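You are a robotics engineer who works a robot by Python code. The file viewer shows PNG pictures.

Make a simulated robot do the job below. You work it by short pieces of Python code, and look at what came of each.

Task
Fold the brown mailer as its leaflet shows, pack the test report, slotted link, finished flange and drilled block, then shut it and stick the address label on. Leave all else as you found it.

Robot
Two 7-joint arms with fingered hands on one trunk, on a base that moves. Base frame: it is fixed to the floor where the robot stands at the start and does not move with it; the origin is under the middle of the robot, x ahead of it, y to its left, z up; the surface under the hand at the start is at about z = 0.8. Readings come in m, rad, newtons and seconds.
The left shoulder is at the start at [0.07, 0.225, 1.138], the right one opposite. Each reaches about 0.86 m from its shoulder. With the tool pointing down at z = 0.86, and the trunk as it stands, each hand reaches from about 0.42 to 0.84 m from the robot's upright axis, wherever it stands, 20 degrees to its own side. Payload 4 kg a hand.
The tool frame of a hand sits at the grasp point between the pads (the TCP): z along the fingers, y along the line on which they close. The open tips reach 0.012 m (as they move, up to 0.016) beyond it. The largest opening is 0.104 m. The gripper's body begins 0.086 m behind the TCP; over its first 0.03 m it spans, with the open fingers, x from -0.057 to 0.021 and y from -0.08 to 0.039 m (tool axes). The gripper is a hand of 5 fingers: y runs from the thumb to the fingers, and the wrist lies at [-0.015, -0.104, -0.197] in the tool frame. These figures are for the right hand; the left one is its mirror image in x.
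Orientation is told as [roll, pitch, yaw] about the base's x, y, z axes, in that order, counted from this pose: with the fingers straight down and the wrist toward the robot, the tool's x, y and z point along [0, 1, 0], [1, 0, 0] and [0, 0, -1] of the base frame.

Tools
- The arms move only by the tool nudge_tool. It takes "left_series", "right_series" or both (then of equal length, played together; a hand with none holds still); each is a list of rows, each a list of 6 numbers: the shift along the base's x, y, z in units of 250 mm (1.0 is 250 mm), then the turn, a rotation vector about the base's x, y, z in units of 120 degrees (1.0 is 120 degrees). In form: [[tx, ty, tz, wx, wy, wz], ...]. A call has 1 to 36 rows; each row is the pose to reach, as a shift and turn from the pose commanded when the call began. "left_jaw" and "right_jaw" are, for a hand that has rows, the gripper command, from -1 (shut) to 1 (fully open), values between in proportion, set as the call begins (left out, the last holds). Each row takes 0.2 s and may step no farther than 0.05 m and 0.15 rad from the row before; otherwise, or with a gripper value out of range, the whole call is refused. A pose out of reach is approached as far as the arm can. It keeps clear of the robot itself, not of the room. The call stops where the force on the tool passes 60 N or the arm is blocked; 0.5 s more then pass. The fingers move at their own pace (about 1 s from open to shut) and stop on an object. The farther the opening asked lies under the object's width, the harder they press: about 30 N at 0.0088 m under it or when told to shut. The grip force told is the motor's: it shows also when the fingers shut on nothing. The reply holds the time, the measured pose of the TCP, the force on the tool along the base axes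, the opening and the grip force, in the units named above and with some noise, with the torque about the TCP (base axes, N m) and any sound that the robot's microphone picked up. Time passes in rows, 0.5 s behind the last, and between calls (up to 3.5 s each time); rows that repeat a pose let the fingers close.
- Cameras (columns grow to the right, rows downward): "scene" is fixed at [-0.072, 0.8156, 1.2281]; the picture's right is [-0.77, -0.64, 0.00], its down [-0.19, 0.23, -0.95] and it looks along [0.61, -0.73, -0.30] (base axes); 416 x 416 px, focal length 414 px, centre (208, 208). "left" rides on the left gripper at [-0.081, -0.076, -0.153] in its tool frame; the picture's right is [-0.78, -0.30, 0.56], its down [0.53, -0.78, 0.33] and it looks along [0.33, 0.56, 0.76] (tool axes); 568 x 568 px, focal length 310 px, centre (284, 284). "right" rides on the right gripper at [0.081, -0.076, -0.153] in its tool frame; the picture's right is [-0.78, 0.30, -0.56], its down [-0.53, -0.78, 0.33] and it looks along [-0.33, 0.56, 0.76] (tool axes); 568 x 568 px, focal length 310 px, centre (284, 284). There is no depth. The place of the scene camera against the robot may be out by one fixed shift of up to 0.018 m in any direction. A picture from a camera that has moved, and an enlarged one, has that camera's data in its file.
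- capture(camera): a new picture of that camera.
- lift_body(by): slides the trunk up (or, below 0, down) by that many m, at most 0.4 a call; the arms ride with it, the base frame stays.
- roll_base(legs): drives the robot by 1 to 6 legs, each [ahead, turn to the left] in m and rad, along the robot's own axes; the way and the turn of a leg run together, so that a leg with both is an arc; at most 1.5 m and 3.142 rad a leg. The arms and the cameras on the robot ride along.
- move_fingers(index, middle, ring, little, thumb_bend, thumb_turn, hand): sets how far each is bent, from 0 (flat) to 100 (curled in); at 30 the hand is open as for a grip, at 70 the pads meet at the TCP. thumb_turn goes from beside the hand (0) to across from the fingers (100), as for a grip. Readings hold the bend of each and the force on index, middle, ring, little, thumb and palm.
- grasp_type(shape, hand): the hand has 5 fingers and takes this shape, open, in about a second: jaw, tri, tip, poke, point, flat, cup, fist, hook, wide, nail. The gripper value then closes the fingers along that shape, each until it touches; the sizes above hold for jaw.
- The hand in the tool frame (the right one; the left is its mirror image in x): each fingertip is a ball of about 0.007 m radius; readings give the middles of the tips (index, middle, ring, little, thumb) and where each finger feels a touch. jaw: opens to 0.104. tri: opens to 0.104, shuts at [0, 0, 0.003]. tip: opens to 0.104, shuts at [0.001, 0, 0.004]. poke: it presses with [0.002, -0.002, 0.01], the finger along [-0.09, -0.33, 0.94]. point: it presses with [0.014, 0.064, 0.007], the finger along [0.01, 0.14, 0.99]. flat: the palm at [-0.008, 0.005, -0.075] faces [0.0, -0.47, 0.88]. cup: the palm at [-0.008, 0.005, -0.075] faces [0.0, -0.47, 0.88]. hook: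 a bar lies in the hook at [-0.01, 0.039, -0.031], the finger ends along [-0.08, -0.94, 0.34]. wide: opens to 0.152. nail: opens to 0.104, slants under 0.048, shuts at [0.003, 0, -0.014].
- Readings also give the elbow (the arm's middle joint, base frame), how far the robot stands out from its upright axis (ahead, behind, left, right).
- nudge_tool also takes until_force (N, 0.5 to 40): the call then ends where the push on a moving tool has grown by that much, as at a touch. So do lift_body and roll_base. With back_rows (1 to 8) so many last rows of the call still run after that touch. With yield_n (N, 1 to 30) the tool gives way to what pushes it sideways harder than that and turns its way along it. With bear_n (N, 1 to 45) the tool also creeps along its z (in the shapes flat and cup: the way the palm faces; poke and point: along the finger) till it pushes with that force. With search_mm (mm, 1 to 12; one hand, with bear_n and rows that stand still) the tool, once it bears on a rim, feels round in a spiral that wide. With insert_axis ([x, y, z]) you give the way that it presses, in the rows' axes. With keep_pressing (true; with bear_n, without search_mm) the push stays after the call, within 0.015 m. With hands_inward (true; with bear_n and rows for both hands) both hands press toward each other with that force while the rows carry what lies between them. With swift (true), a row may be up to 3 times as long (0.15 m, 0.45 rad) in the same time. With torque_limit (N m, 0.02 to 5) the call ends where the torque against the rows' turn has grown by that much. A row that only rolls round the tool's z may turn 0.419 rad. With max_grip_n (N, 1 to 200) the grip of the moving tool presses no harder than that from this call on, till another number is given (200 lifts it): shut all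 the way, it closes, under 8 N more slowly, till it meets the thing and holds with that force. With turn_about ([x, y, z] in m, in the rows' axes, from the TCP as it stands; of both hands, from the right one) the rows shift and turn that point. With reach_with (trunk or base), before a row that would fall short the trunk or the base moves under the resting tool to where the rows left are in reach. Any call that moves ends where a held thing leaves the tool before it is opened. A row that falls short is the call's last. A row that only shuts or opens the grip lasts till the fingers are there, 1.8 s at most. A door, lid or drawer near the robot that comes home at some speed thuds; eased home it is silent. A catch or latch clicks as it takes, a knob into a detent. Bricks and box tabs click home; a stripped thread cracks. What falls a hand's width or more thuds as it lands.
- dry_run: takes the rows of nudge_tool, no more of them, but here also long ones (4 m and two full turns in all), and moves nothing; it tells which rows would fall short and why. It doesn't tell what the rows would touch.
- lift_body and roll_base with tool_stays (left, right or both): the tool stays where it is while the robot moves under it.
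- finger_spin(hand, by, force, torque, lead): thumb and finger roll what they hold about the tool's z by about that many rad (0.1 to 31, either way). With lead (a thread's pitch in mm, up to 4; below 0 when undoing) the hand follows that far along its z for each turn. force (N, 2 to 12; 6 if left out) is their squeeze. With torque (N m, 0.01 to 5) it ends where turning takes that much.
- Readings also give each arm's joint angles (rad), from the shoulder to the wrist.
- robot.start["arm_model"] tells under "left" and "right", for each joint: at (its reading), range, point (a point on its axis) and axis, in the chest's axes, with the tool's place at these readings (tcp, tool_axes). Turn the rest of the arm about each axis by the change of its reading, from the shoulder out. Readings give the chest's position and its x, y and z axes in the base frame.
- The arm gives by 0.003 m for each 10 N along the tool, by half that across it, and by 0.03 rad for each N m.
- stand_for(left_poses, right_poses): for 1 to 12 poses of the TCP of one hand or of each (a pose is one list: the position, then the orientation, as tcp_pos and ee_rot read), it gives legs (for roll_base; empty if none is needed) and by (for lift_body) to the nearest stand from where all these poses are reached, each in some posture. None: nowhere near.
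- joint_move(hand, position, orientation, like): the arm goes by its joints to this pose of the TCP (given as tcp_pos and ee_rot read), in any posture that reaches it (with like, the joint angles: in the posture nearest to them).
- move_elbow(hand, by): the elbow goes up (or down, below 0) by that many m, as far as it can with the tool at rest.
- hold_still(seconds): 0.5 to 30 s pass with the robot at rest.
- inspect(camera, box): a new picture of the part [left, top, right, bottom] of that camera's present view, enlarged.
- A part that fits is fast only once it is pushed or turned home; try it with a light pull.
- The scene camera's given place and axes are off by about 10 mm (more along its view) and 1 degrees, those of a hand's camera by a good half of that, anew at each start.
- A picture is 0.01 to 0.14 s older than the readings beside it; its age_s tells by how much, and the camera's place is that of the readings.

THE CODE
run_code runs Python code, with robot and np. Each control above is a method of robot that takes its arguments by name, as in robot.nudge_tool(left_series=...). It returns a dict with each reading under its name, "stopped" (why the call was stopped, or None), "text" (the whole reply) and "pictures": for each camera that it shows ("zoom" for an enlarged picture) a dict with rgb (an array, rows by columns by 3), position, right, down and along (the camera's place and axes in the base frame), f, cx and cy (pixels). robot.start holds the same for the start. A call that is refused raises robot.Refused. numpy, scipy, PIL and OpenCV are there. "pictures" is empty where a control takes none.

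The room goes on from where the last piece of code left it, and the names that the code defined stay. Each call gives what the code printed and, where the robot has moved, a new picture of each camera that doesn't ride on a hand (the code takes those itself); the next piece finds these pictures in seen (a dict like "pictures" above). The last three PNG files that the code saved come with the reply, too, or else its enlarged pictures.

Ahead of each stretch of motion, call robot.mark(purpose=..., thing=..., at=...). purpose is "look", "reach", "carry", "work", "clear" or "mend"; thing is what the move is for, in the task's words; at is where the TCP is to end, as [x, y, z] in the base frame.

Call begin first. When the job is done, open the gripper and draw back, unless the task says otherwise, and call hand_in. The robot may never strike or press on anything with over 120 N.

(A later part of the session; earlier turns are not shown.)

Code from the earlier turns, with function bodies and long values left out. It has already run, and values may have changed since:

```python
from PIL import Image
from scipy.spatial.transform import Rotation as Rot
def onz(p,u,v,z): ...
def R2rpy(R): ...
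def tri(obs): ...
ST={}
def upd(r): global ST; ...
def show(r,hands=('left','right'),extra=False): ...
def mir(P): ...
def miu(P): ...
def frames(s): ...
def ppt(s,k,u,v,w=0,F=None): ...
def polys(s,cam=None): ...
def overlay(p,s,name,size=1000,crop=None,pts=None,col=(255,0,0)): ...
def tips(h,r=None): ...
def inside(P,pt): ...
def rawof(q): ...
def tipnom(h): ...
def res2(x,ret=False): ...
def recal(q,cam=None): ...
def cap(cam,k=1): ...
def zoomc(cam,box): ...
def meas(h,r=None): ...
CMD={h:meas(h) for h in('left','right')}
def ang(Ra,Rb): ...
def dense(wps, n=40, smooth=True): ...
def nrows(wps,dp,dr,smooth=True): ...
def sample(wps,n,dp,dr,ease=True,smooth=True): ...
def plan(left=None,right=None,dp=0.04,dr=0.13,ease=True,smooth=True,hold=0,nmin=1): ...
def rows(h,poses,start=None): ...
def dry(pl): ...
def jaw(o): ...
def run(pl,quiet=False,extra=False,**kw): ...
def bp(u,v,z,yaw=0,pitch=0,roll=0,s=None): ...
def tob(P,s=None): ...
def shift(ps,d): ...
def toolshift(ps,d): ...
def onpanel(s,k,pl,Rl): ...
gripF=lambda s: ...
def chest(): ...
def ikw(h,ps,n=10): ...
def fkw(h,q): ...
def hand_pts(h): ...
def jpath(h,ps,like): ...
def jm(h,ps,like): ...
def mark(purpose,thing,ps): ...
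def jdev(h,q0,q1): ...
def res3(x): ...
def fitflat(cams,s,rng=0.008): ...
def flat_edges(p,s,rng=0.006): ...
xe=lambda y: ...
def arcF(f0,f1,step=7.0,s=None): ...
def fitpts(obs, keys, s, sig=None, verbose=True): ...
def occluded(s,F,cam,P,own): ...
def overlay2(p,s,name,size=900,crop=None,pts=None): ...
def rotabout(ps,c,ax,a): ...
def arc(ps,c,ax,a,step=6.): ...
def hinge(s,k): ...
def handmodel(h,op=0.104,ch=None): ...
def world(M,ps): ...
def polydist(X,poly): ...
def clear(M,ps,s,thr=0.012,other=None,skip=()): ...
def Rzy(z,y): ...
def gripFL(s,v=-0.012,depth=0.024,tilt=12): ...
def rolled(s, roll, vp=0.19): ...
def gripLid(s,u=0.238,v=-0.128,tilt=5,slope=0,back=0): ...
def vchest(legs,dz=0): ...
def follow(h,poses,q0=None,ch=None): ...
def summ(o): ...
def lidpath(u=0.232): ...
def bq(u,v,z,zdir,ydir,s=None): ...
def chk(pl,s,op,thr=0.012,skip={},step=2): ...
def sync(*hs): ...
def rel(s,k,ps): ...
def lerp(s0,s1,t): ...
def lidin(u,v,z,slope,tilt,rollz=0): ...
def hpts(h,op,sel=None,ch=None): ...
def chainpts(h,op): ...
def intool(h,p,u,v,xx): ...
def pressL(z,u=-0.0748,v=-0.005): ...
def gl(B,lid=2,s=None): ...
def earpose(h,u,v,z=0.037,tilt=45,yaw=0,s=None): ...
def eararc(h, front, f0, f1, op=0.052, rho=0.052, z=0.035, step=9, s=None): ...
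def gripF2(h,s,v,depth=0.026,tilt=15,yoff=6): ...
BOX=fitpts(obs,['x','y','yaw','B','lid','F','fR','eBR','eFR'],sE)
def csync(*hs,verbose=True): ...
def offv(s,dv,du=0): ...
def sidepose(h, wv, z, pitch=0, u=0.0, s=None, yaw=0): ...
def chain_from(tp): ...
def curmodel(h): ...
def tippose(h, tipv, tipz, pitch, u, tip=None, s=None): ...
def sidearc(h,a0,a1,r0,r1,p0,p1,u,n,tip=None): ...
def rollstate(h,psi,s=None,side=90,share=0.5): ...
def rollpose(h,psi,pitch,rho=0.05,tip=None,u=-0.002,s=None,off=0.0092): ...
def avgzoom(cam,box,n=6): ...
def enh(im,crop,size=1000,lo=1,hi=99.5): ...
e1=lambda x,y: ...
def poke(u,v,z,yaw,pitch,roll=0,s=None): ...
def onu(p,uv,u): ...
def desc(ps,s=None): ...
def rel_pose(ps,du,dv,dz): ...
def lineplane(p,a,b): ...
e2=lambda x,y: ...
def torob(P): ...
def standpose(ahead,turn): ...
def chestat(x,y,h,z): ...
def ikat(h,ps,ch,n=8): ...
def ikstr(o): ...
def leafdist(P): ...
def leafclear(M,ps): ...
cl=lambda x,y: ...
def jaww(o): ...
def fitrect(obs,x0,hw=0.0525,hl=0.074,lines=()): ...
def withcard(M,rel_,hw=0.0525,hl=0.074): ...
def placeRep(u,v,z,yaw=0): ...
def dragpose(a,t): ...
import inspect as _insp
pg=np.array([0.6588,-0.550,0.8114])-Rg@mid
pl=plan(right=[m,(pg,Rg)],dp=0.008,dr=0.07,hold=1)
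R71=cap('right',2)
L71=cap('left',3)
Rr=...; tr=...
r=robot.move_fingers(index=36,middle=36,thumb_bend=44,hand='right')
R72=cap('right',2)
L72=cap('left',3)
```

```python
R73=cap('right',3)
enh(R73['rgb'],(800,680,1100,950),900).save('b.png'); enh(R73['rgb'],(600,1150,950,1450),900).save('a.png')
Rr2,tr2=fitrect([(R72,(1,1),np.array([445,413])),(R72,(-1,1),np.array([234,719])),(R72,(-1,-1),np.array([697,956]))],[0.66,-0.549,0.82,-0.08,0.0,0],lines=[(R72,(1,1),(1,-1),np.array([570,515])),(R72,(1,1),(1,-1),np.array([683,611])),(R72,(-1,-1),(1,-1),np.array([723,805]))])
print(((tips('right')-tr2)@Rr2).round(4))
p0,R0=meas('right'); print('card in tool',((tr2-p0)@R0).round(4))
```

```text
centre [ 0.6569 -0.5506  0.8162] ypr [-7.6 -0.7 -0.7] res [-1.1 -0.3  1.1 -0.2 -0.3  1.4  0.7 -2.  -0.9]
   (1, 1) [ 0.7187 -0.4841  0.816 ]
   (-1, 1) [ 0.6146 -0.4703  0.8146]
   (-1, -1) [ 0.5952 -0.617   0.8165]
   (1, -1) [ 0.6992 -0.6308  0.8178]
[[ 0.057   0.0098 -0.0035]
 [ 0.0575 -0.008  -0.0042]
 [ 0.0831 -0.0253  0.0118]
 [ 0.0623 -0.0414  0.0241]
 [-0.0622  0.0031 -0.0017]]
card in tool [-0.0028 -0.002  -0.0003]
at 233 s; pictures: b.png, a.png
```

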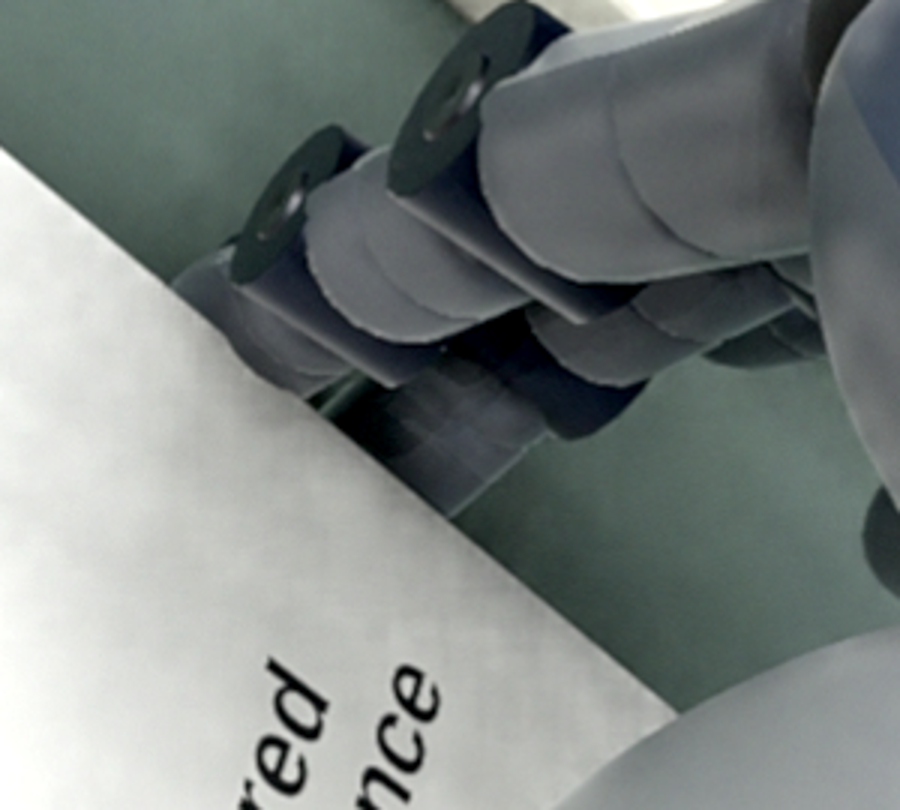

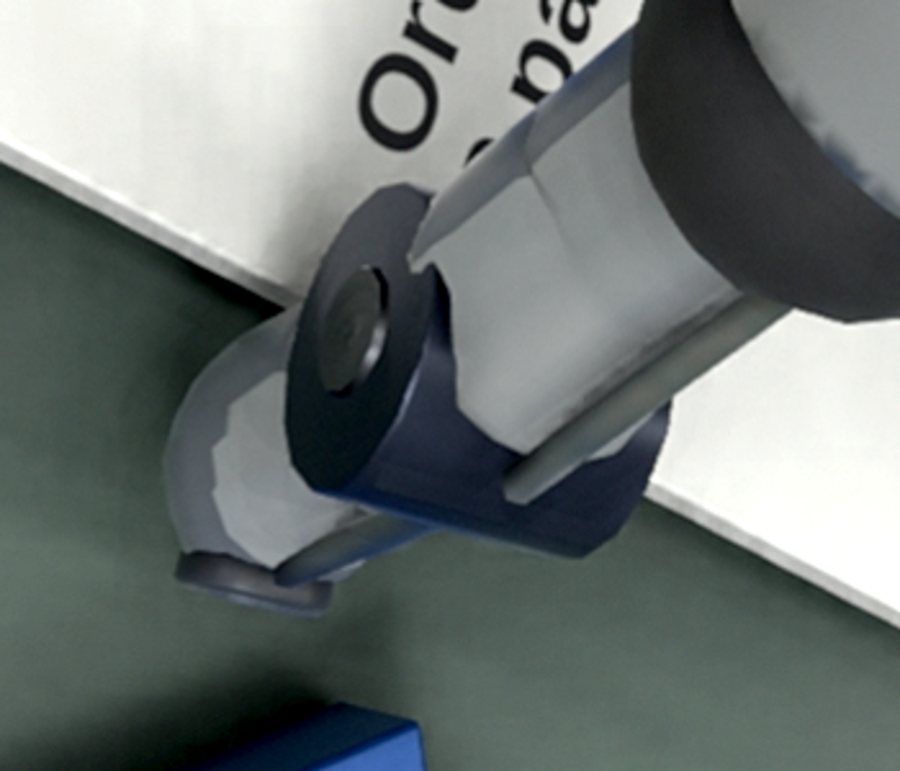

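```python
r=robot.hold_still(seconds=0.5); show(r,('right',),True)
```

```text
t 233.9 stopped: None
  right p [ 0.6592 -0.5482  0.8155] rpy [-3.9 -1.1 -7. ] F [-0.3, 0.1, 0.8] T [0.01, -0.03, -0.01] op 0.1034 g 1.9 ff [2.1, 0.0, 0.0, 0.1, 1.8, 0.1]
    q [0.67, 1.066, -0.995, 1.688, 0.562, -0.97, 0.951] elbow [0.2922, -0.6944, 1.0772] bend [35.0, 33.0, 14.0, 27.0, 38.0, 97.0] 
    tips [[0.0053, 0.0522, 0.0027], [-0.0116, 0.0549, 0.0052], [-0.0295, 0.0809, -0.0098], [-0.0464, 0.0596, -0.0199], [0.0015, -0.0651, -0.0011]]
   right_touch : [[0.0056, 0.0485, -0.0012], None, None, None, [0.0006, -0.0571, -0.0042]]
at 234 s; pictures: scene
```

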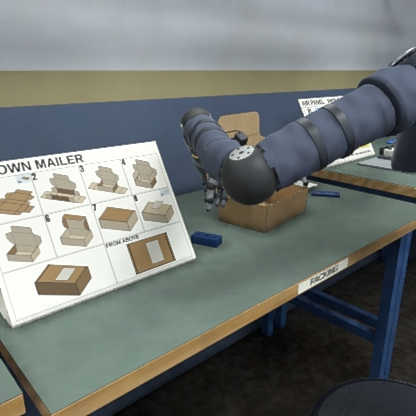

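```python
r=robot.move_fingers(middle=38,thumb_bend=50,hand='right'); show(r,('right',),True)
R74=cap('right',3)
enh(R74['rgb'],(800,680,1100,950),900).save('b.png'); Image.fromarray(R74['rgb']).resize((1136,1136)).save('r74.png')
```

```text
t 234.7 stopped: None
  right p [ 0.6591 -0.5482  0.8155] rpy [-3.9 -1.1 -7. ] F [-0.1, 0.0, 0.0] T [0.0, 0.01, 0.05] op 0.1022 g 5.7 ff [3.2, 1.8, 0.0, 0.0, 5.2, 0.1]
    q [0.67, 1.066, -0.995, 1.688, 0.562, -0.97, 0.951] elbow [0.2922, -0.6944, 1.0772] bend [34.0, 34.0, 14.0, 28.0, 38.0, 96.0] 
    tips [[0.0073, 0.0536, 0.0031], [-0.0115, 0.0546, 0.0049], [-0.0295, 0.0809, -0.0098], [-0.0454, 0.058, -0.0201], [0.0023, -0.0633, -0.0003]]
   right_touch : [[0.0068, 0.0493, -0.0015], [-0.0119, 0.0486, 0.004], None, None, [0.0024, -0.0561, -0.0034]]
at 235 s; pictures: scene, b.png, r74.png
```

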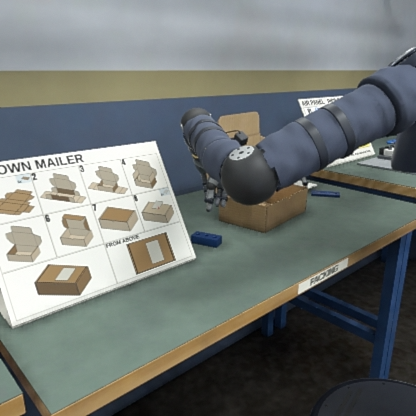

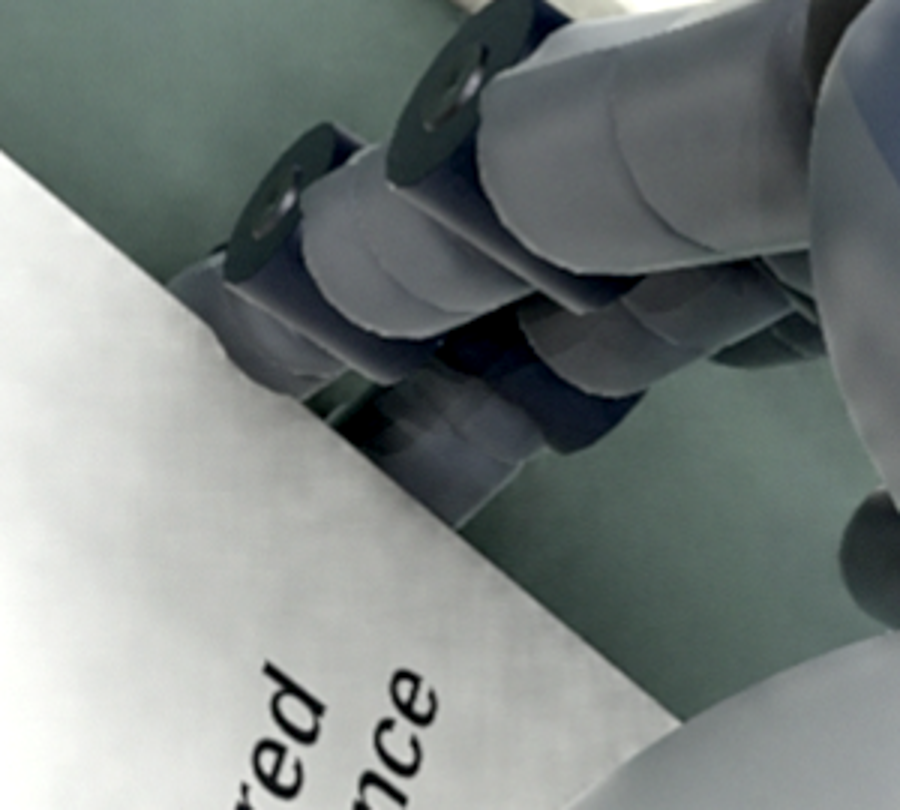

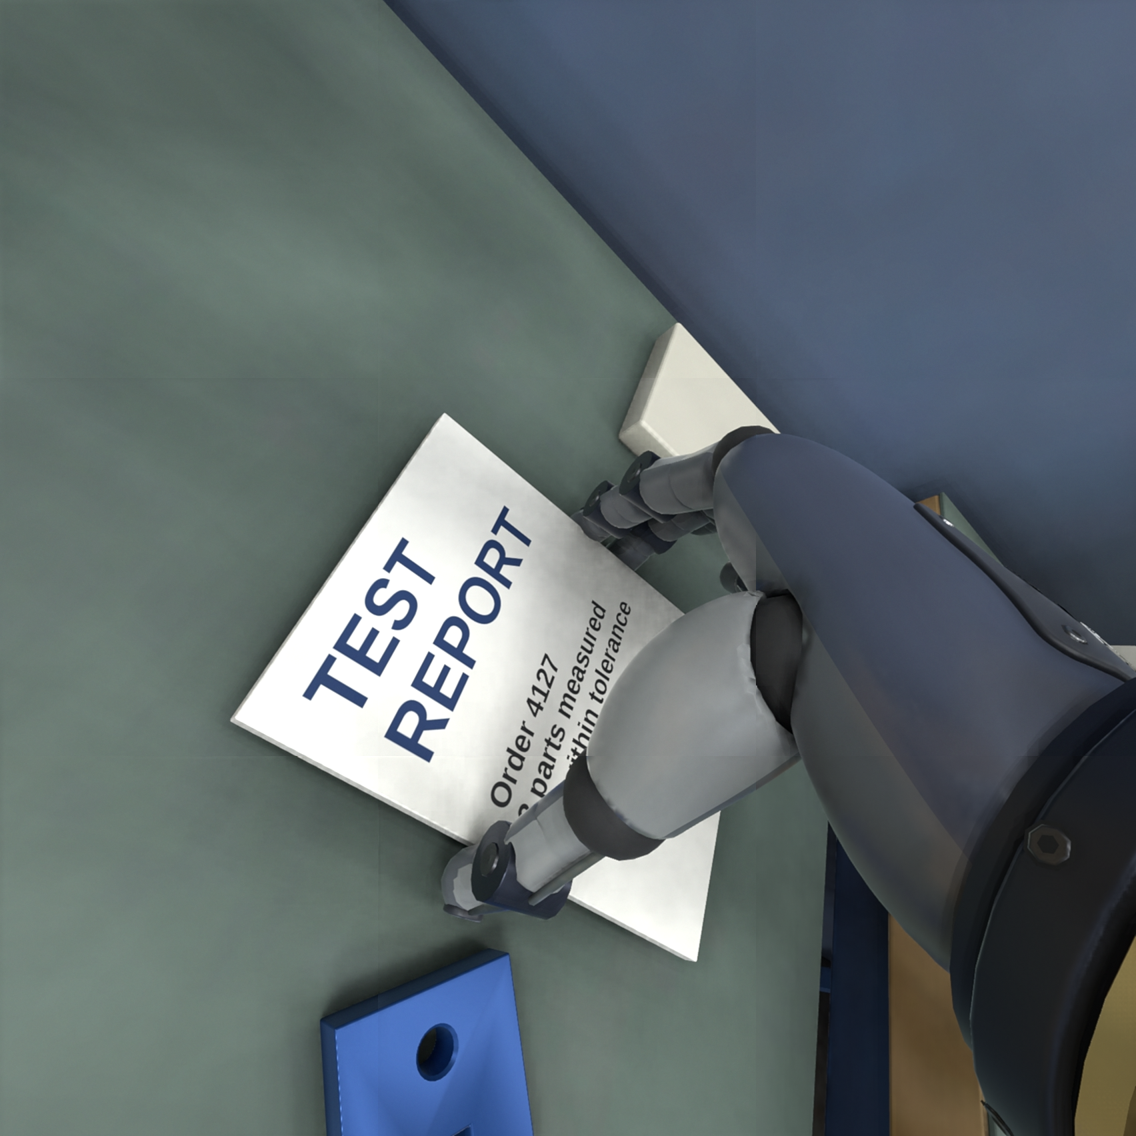

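```python
p0,R0=CMD['right']
up=(p0+[0,0,0.025],R0)
mark('carry','test report',up)
pl=plan(right=[up],dp=0.007)
r=run(pl,extra=True)
R75=cap('right',3); L75=cap('left',3)
enh(R75['rgb'],(800,680,1100,950),900).save('b.png'); Image.fromarray(R75['rgb']).resize((1136,1136)).save('r74.png'); enh(L75['rgb'],(420,0,780,210),1000).save('c.png')
```

```text
err right [-0.6  0.4  0.2] 0.5
t 236.1 stopped: None
  right p [ 0.6588 -0.5482  0.8393] rpy [-3.9 -1.1 -7. ] F [-0.1, -0.4, -0.7] T [0.0, 0.02, 0.01] op 0.1021 g 5.3 ff [3.4, 2.1, 0.0, 0.0, 5.5, 0.0]
    q [0.714, 1.1, -1.002, 1.733, 0.606, -1.011, 0.942] elbow [0.2929, -0.7036, 1.093] bend [34.0, 34.0, 14.0, 29.0, 38.0, 96.0] 
    tips [[0.007, 0.0547, 0.0037], [-0.0115, 0.0546, 0.0049], [-0.0295, 0.0809, -0.0098], [-0.0454, 0.0564, -0.0186], [0.0019, -0.0624, -0.0003]]
   right_touch : [[0.0072, 0.0491, -0.0016], [-0.0111, 0.0488, 0.0058], None, None, [0.0023, -0.0568, -0.0041]]
   right joints allow a turn about the tool's z of : [2.618, -3.142]
  >> ["right joints allow a turn about the tool's z of: [2.618, -3.142]"]
at 236 s; pictures: scene, b.png, r74.png, c.png
```

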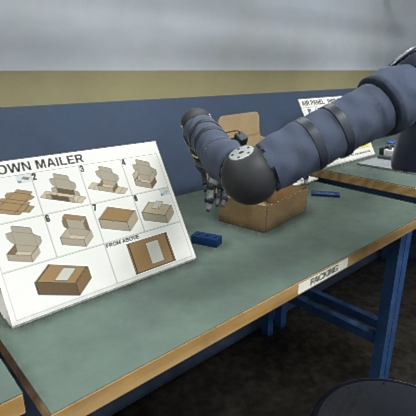

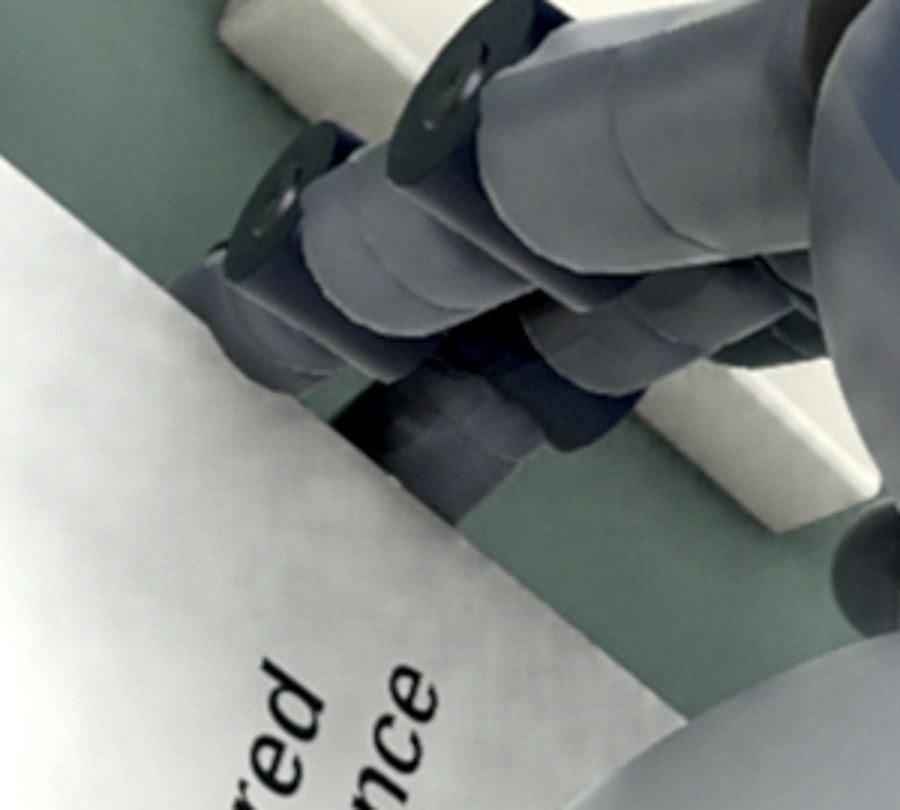

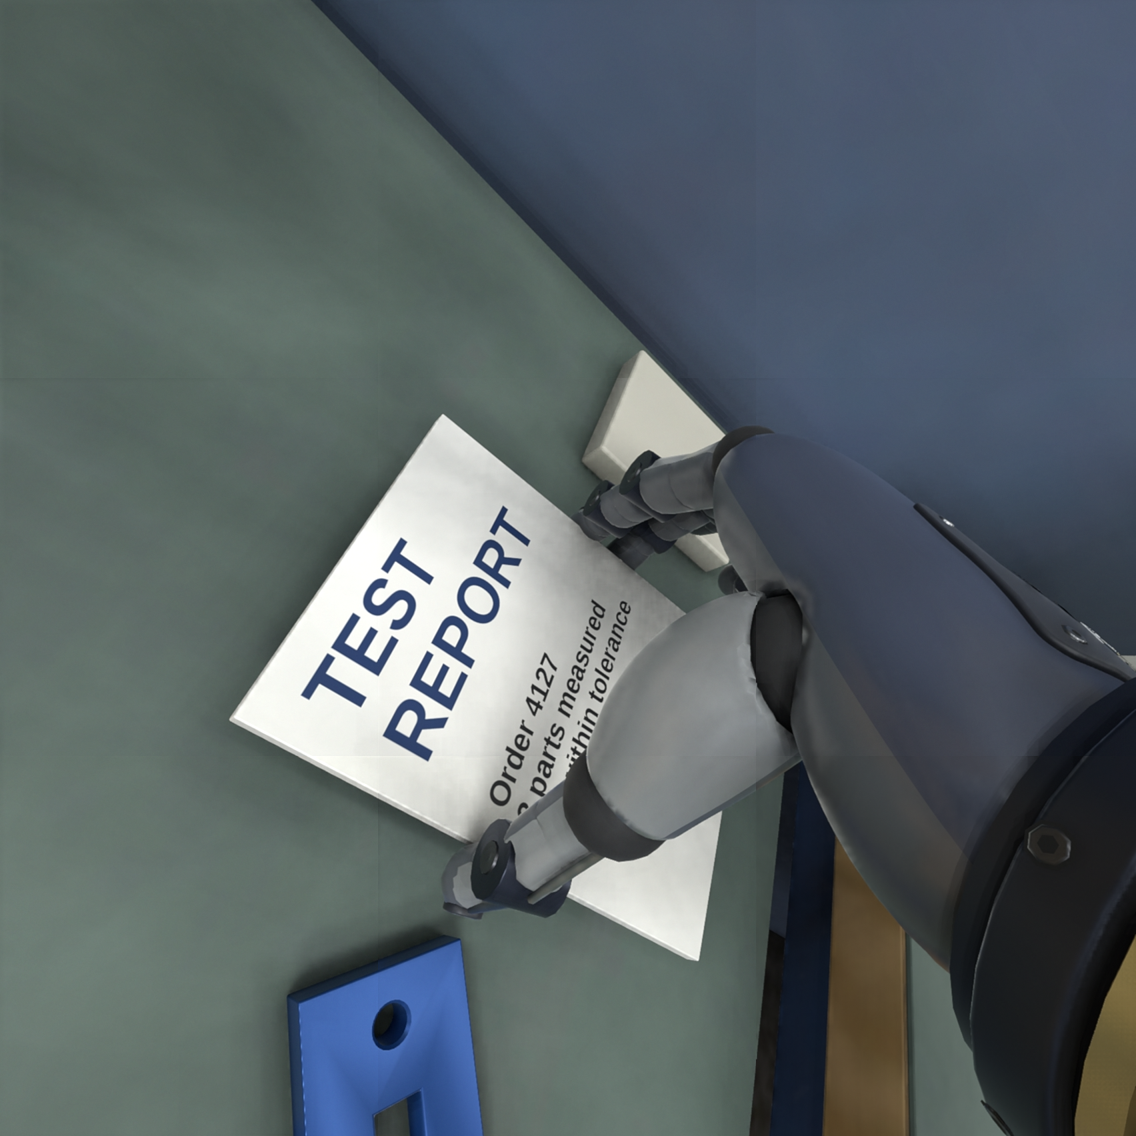

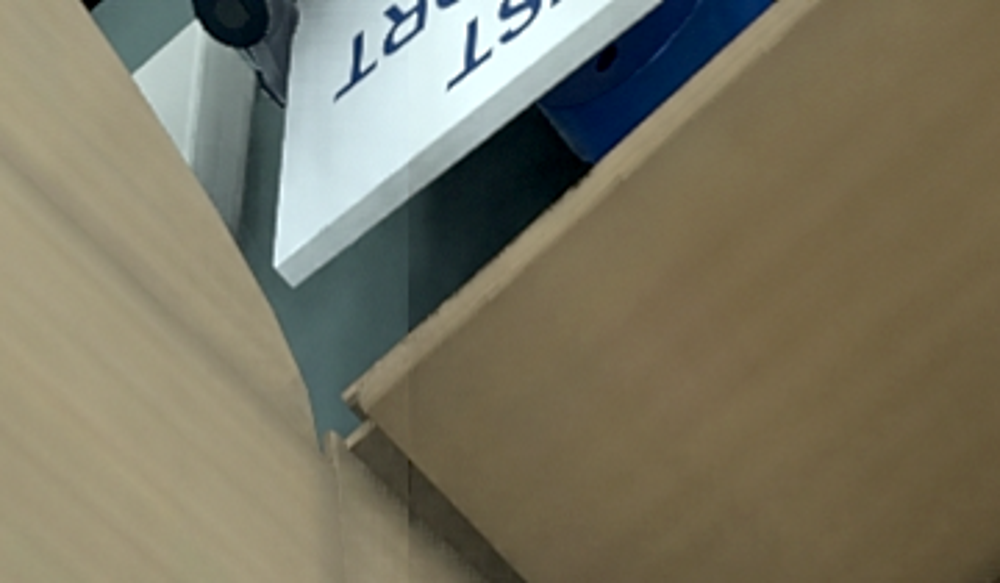

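```python
r=robot.move_fingers(ring=27,hand='right'); show(r,('right',),True)
R76=cap('right',2); Image.fromarray(R76['rgb']).save('r74.png')
```

```text
t 237.0 stopped: None
  right p [ 0.659  -0.548   0.8391] rpy [-3.9 -1.1 -7. ] F [-0.4, -0.1, 0.1] T [0.02, -0.02, -0.02] op 0.102 g 6.2 ff [3.7, 2.4, 0.0, 0.0, 6.2, 0.0]
    q [0.714, 1.098, -1.002, 1.731, 0.606, -1.011, 0.942] elbow [0.2937, -0.7045, 1.0894] bend [34.0, 33.0, 22.0, 31.0, 38.0, 96.0] 
    tips [[0.0061, 0.0548, 0.0028], [-0.0116, 0.0552, 0.0048], [-0.0286, 0.0702, -0.0033], [-0.0448, 0.0561, -0.0183], [0.0019, -0.0624, -0.0003]]
   right_touch : [[0.0056, 0.0495, -0.0016], [-0.0111, 0.0486, 0.0049], None, None, [0.0028, -0.055, -0.003]]
at 237 s; pictures: scene, r74.png
```

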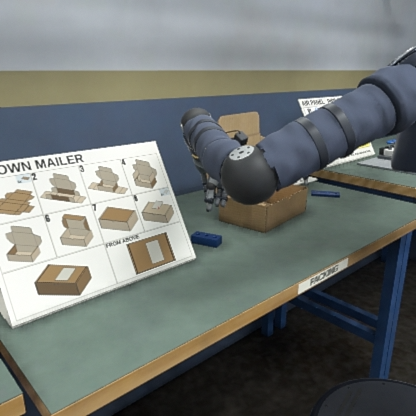

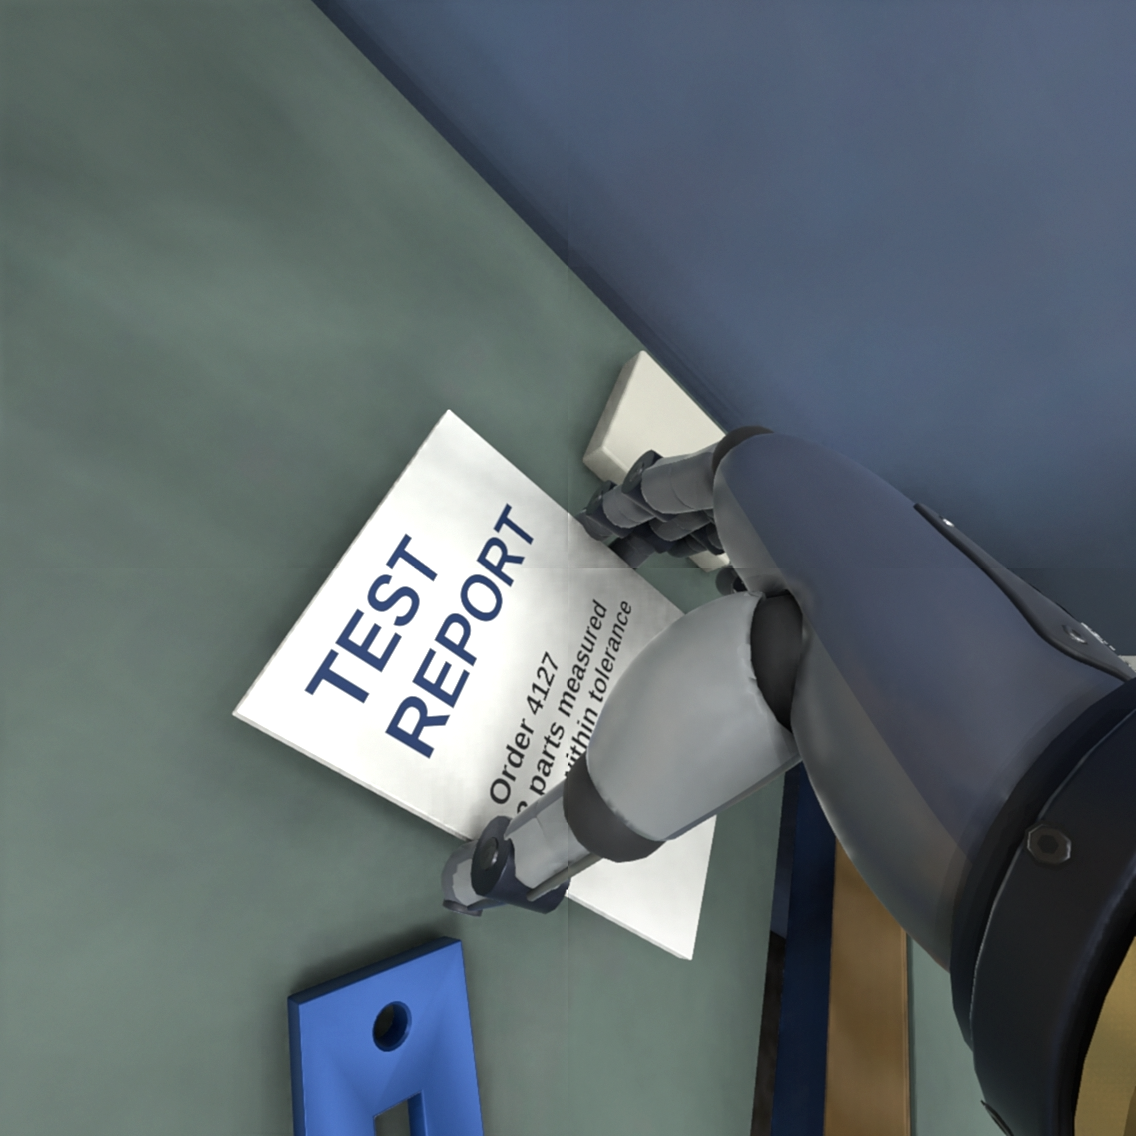

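```python
Rr2,tr2=fitrect([(R76,(1,1),np.array([448,409])),(R76,(-1,1),np.array([233,712])),(R76,(-1,-1),np.array([691,957]))],[0.66,-0.549,0.84,-0.08,0.0,0],lines=[(R76,(1,1),(1,-1),np.array([572,514])),(R76,(1,1),(1,-1),np.array([684,612])),(R76,(-1,-1),(1,-1),np.array([716,818]))])
p0,R0=meas('right'); relRep=((tr2-p0)@R0,R0.T@Rr2); print(relRep[0].round(4))
relRep=(np.array([relRep[0][0],-0.003,relRep[0][2]]),relRep[1])
tp=np.array(ST['right_fingertips']); tp[2]=[-0.028,0.064,-0.001]
MR=handmodel('right',ch=chain_from(tp)); MC=withcard(MR,relRep)
ML=handmodel('left',0.061)
for u in (-0.006,-0.004,-0.002,0,0.002):
    ps=placeRep(u,0,0.014); print(u,clear(MC,ps,BOX,0.015))
print(np.degrees(R2rpy(ps[1])) if 'R2rpy' in globals() else desc(ps))
```

```text
centre [ 0.6583 -0.5497  0.8403] ypr [-8.2 -1.   0.2] res [-0.8 -0.5  0.8 -0.1 -0.5  0.8  0.7 -1.1 -0.1]
   (1, 1) [ 0.7208 -0.4839  0.8414]
   (-1, 1) [ 0.6169 -0.469   0.8396]
   (-1, -1) [ 0.5959 -0.6155  0.8391]
   (1, -1) [ 0.6998 -0.6304  0.8409]
[-0.0019 -0.0004 -0.0011]
-0.006 table:midtip 2, base:midtip -0, F:thumbtip 5, B:ring2 10
-0.004 table:midtip 2, base:midtip -0, F:thumbtip 7, B:ring2 8
-0.002 table:midtip 2, base:midtip -0, F:thumbtip 9, B:ring2 6
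0 table:midtip 2, base:midtip -0, F:thumbtip 11, B:ring2 4
0.002 table:midtip 2, base:midtip -0, F:thumbtip 13, B:ring2 2
[-4.0593 -0.1139  2.3815]
at 237 s; pictures: none, as the robot has not moved
```

```python
pf=placeRep(-0.005,0,0.017); ph=placeRep(-0.010,-0.004,0.108); pm=placeRep(-0.0065,0,0.075)
p0,R0=CMD['right']
def slerp(Ra,Rb,t): return Rot.from_rotvec(Rot.from_matrix(Rb@Ra.T).as_rotvec()*t).as_matrix()@Ra
W=[(np.array([0.625,-0.525,0.885]),slerp(R0,pf[1],0.25)),(np.array([0.572,-0.43,0.918]),slerp(R0,pf[1],0.6)),(np.array([0.562,-0.30,0.92]),pf[1]),ph]
pl=plan(right=W,dp=0.026)
chk(pl,BOX,{'left':ML,'right':MC},0.02,step=1)
pl2={'right':plan(right=W+[pm,pf],dp=0.022)['right']}
print(len(pl2['right'])); chk(pl2,BOX,{'left':ML,'right':MC},0.012,step=1)
```

```text
right 17 rows ('margin 0.29 err 0.0000 step 0.08', array([ 0.71,  1.12, -0.99,  1.78,  0.62, -1.02,  0.95]), array([ 1.31,  0.5 , -1.62,  2.01,  0.64, -1.57,  1.56]))
23
   right 18 F:thumbtip 11
   right 19 F:thumbtip 8
   right 20 F:thumbtip 7, B:ring2 11
   right 21 base:midtip 10, F:thumbtip 7, B:ring2 9
   right 22 table:midtip 5, base:midtip 3, F:thumbtip 6, B:ring2 9
right 23 rows ('margin 0.29 err 0.0000 step 0.08', array([ 0.71,  1.12, -0.99,  1.77,  0.62, -1.02,  0.95]), array([ 1.02,  0.46, -1.55,  1.85,  0.38, -1.48,  1.47]))
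at 237 s; pictures: none, as the robot has not moved
```

```python
mark('carry','test report',pf)
r=run(pl,extra=True)
R77=cap('right',2); L77=cap('left',2)
overlay2(R77,BOX,'r77.png',1136); overlay2(L77,BOX,'l77.png',1136)
```

```text
err right [-2.2  1.4  0.1] 0.4
t 241.0 stopped: None
  right p [ 0.5679 -0.2281  0.9068] rpy [-4.3 -0.3  2.6] F [0.0, 0.1, -0.8] T [0.02, -0.01, -0.02] op 0.1017 g 7.1 ff [4.5, 3.0, 0.1, 0.1, 7.4, 0.0]
    q [0.92, 0.442, -1.197, 2.007, 0.387, -1.754, 1.225] elbow [0.4126, -0.5312, 1.0288] bend [34.0, 33.0, 24.0, 31.0, 35.0, 96.0] 
    tips [[0.0066, 0.0558, 0.0023], [-0.0109, 0.0562, 0.0053], [-0.0286, 0.069, -0.0029], [-0.0448, 0.0561, -0.0183], [0.0025, -0.0597, 0.0004]]
   right_touch : [[0.0066, 0.0509, -0.0005], [-0.011, 0.0498, 0.0038], None, None, [0.0037, -0.0542, -0.0022]]
   right joints allow a turn about the tool's z of : [0.349, -4.189]
  >> ["right joints allow a turn about the tool's z of: [0.349, -4.189]"]
at 241 s; pictures: scene, r77.png, l77.png
```

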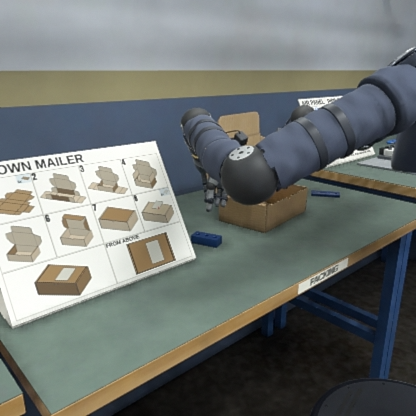

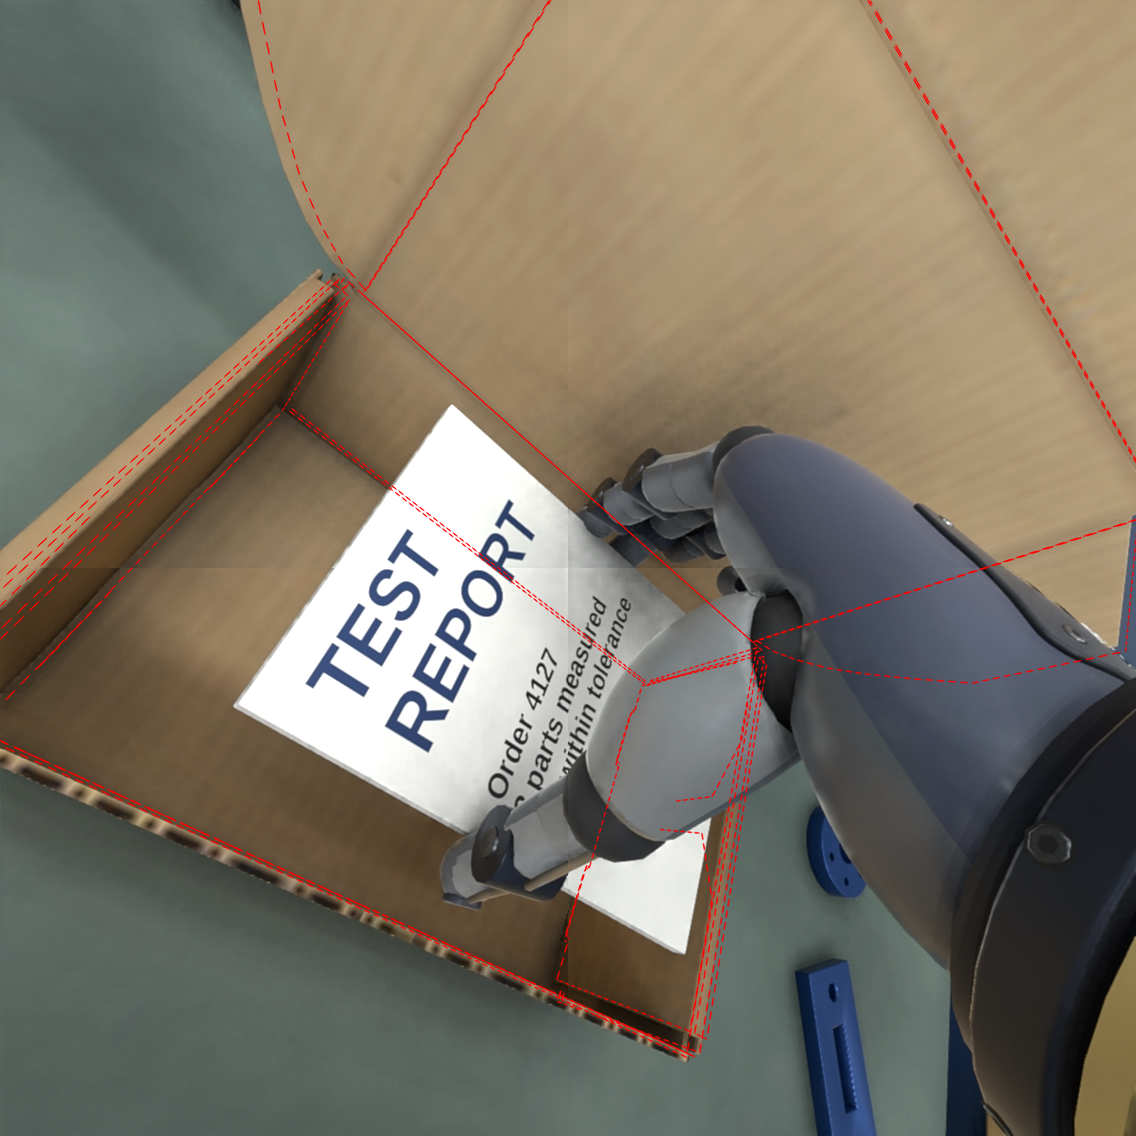

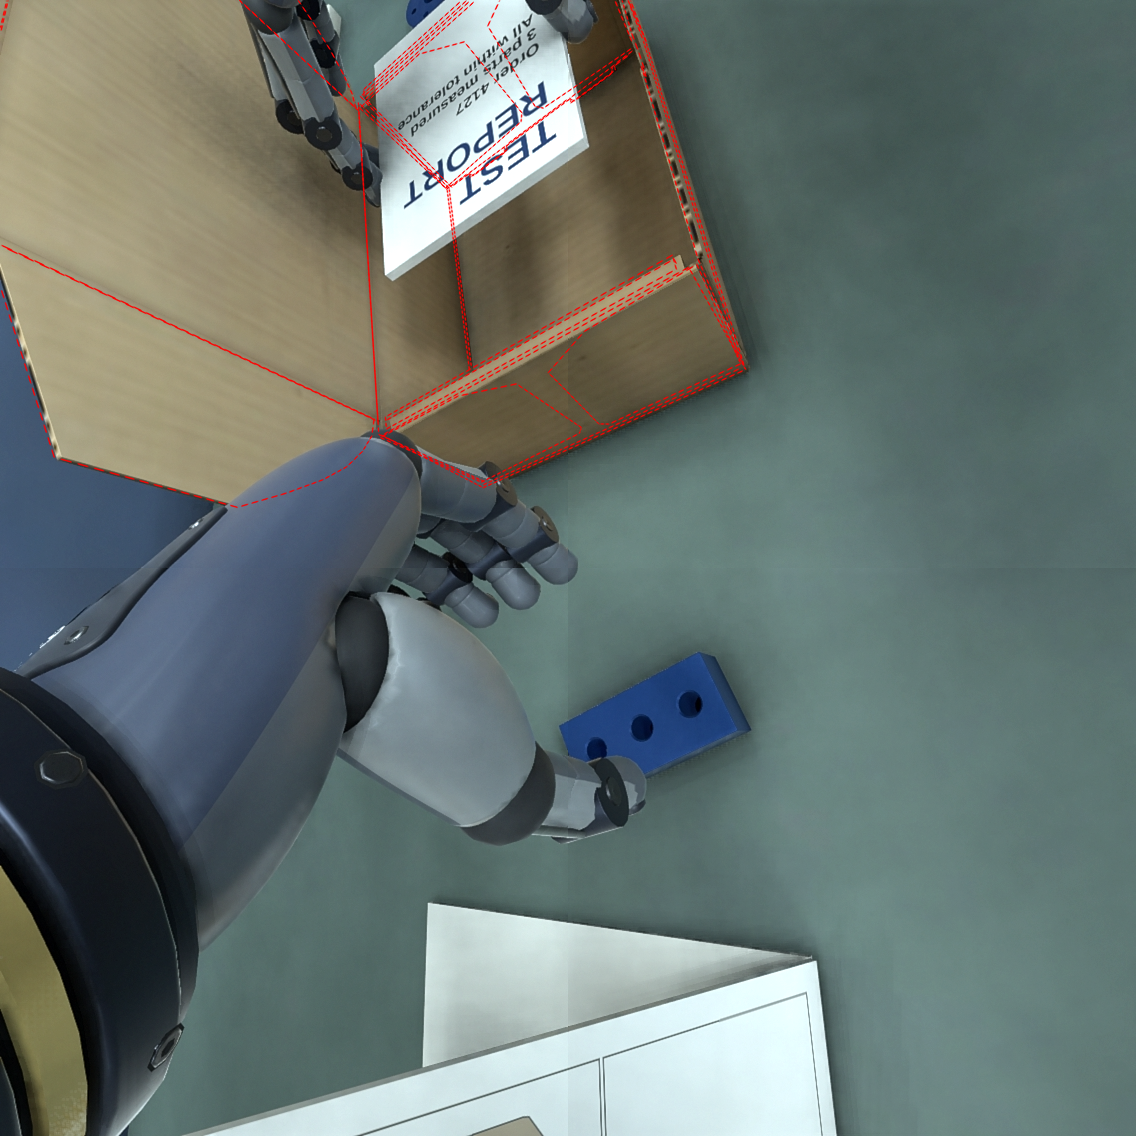

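```python
pl=plan(right=[pm,pf],dp=0.016)
r=run(pl,extra=True)
print(tob(tips('right'),BOX).round(4) if False else '')
```

```text
err right [-1.4 -0.1  0.3] 0.3
t 242.9 stopped: None
  right p [ 0.5736 -0.2254  0.816 ] rpy [-4.3 -0.2  2.6] F [0.2, -0.7, -2.2] T [-0.02, 0.0, 0.01] op 0.1016 g 7.9 ff [4.6, 3.1, 0.0, 0.0, 7.6, 0.1]
    q [0.803, 0.435, -1.295, 1.847, 0.243, -1.545, 1.265] elbow [0.3872, -0.5315, 0.9969] bend [34.0, 33.0, 24.0, 30.0, 35.0, 96.0] 
    tips [[0.0066, 0.0558, 0.0023], [-0.0109, 0.0562, 0.0053], [-0.0286, 0.069, -0.0029], [-0.045, 0.0568, -0.0191], [0.0025, -0.0597, 0.0004]]
   right_touch : [[0.0062, 0.0514, -0.0017], [-0.0112, 0.0504, 0.0047], None, None, [0.0027, -0.0539, -0.0023]]
   right joints allow a turn about the tool's z of : [0.698, -4.014]
  >> ["right joints allow a turn about the tool's z of: [0.698, -4.014]"]

at 243 s; pictures: scene
```

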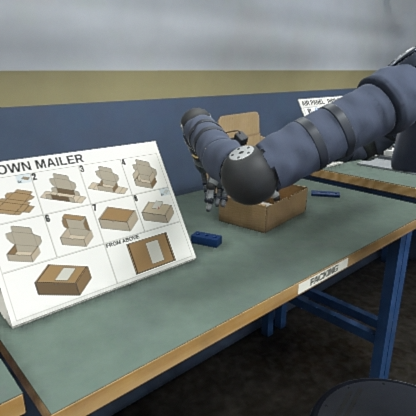

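```python
p0,R0=CMD['right']
up=(p0+[-0.002,-0.004,0.095],R0)
mark('clear','test report',up)
pl=plan(right=[(p0+[0,0,0.06],R0),up],dp=0.03)
pl={'right':[CMD['right']]*3+pl['right']}
r=run(pl,right_jaw=jaww(0.111),max_grip_n=20,extra=True)
R78=cap('right',2); L78=cap('left',2)
overlay2(R78,BOX,'r77.png',1136); enh(R76['rgb'],(250,900,550,1136),900).save('a.png'); enh(R78['rgb'],(740,760,1000,1136),700).save('b.png')
```

```text
err right [-1.1 -1.  -1.2] 0.5
t 245.5 stopped: None
  right p [ 0.5719 -0.2303  0.9095] rpy [-4.2 -0.4  2.7] F [0.0, -0.6, -0.4] T [0.02, -0.01, 0.04] op 0.1117 g 0.0 ff [0.0, 0.1, 0.1, 0.0, 0.0, 0.1]
    q [0.927, 0.442, -1.183, 2.005, 0.396, -1.759, 1.215] elbow [0.4148, -0.5302, 1.0305] bend [29.0, 28.0, 28.0, 26.0, 38.0, 97.0] 
    tips [[0.0059, 0.0611, 0.0004], [-0.0113, 0.0614, 0.0027], [-0.0281, 0.0623, -0.0009], [-0.0426, 0.0603, -0.0212], [-0.0004, -0.0635, 0.0006]]
   right joints allow a turn about the tool's z of : [0.349, -4.189]
  >> ["right joints allow a turn about the tool's z of: [0.349, -4.189]"]
at 246 s; pictures: scene, r77.png, a.png, b.png
```

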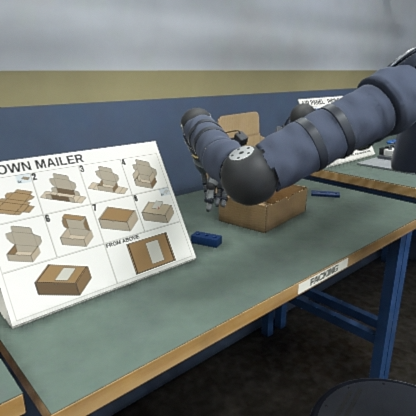

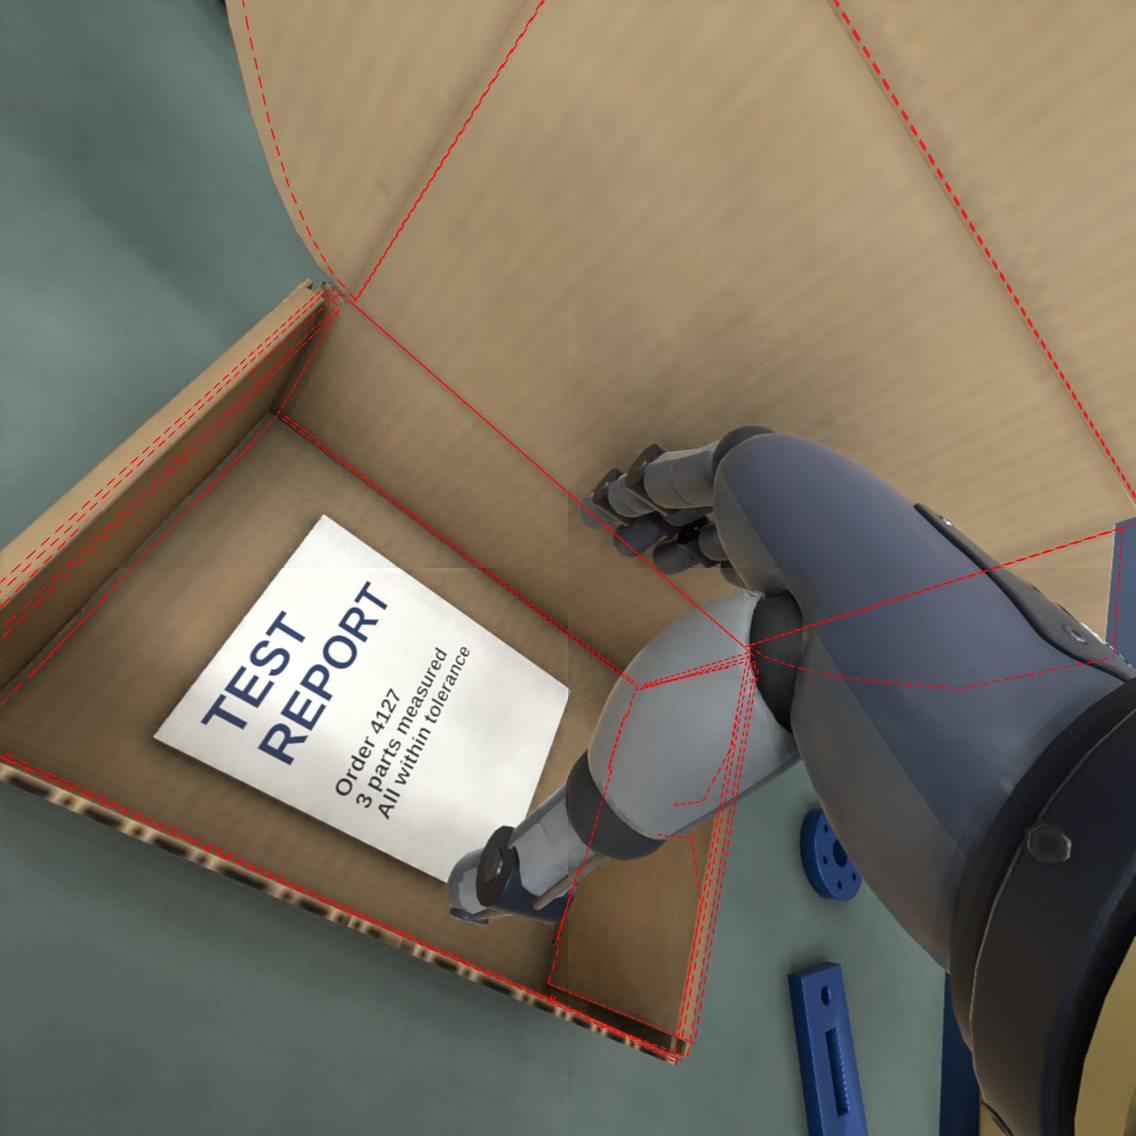

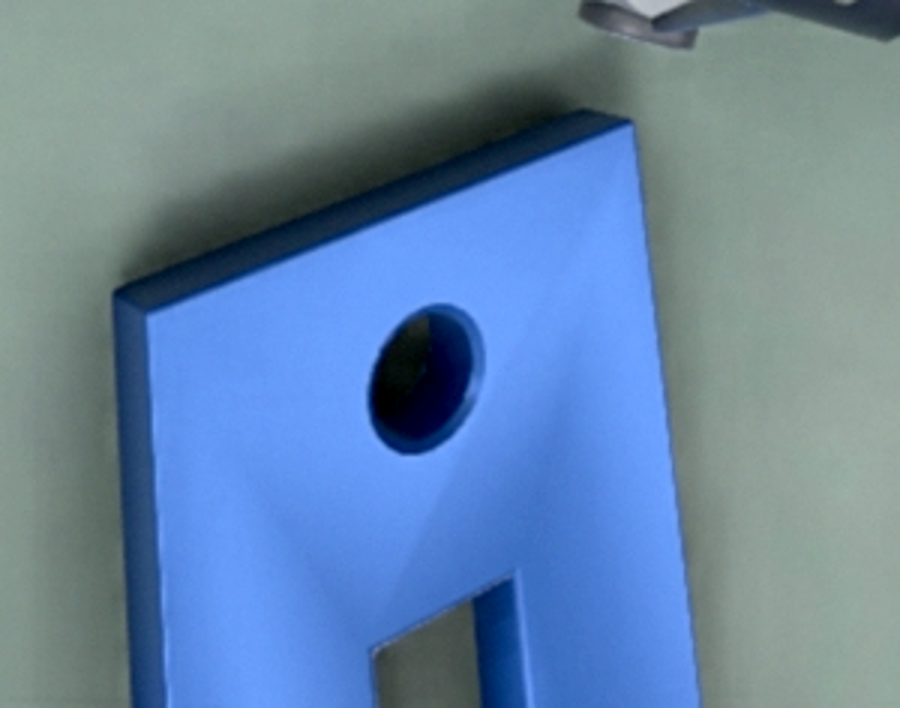

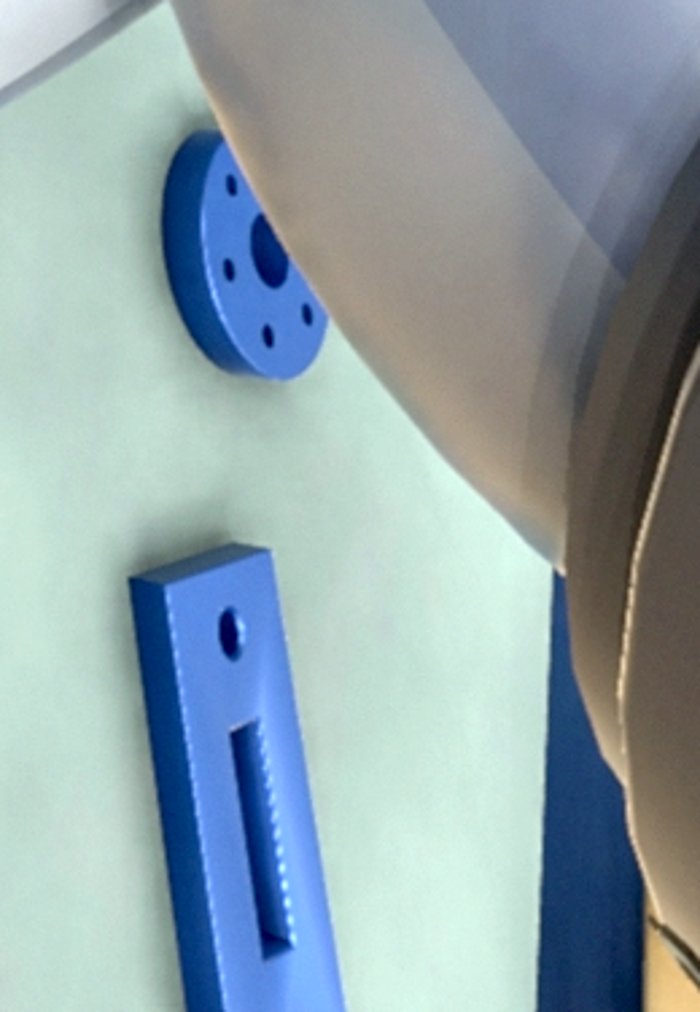

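```python
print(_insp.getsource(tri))
a=lambda x,y:(250+x/3,900+y/3); b=lambda x,y:(740+x/2.6923,760+y/2.6923)
for n,pa,pb in (('topL',a(149,314),b(163,585)),('topR',a(632,123),b(272,550)),('botL',a(114,293),b(130,578)),('slotL',a(372,650),b(231,730)),('slotR',a(515,570),b(263,717))):
    print(n,tri([(R76,*pa),(R78,*pb)]) if True else '', onz(R76,*pa,0.810 if 'bot' not in n else 0.80).round(4), onz(R78,*pb,0.810 if 'bot' not in n else 0.80).round(4))
print(onz(R78,*b(264,960),0.810),onz(R78,*b(296,947),0.810))
print('flange',onz(R78,*b(272,250),0.810))
for uv in ([323,514],[154,737],[570,689]): print(tob(onz(R78,*uv,0.807)).round(4))
```

```text
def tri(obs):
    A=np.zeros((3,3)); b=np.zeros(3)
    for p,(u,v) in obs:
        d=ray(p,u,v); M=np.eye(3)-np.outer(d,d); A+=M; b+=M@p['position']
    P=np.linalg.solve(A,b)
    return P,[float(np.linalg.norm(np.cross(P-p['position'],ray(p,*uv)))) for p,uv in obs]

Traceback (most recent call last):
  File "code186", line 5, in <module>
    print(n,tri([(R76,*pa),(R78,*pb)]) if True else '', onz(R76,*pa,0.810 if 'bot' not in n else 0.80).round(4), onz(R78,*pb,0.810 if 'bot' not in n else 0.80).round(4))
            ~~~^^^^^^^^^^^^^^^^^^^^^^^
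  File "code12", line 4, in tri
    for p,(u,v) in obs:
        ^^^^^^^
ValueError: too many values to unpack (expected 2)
at 246 s; pictures: none, as the robot has not moved
```

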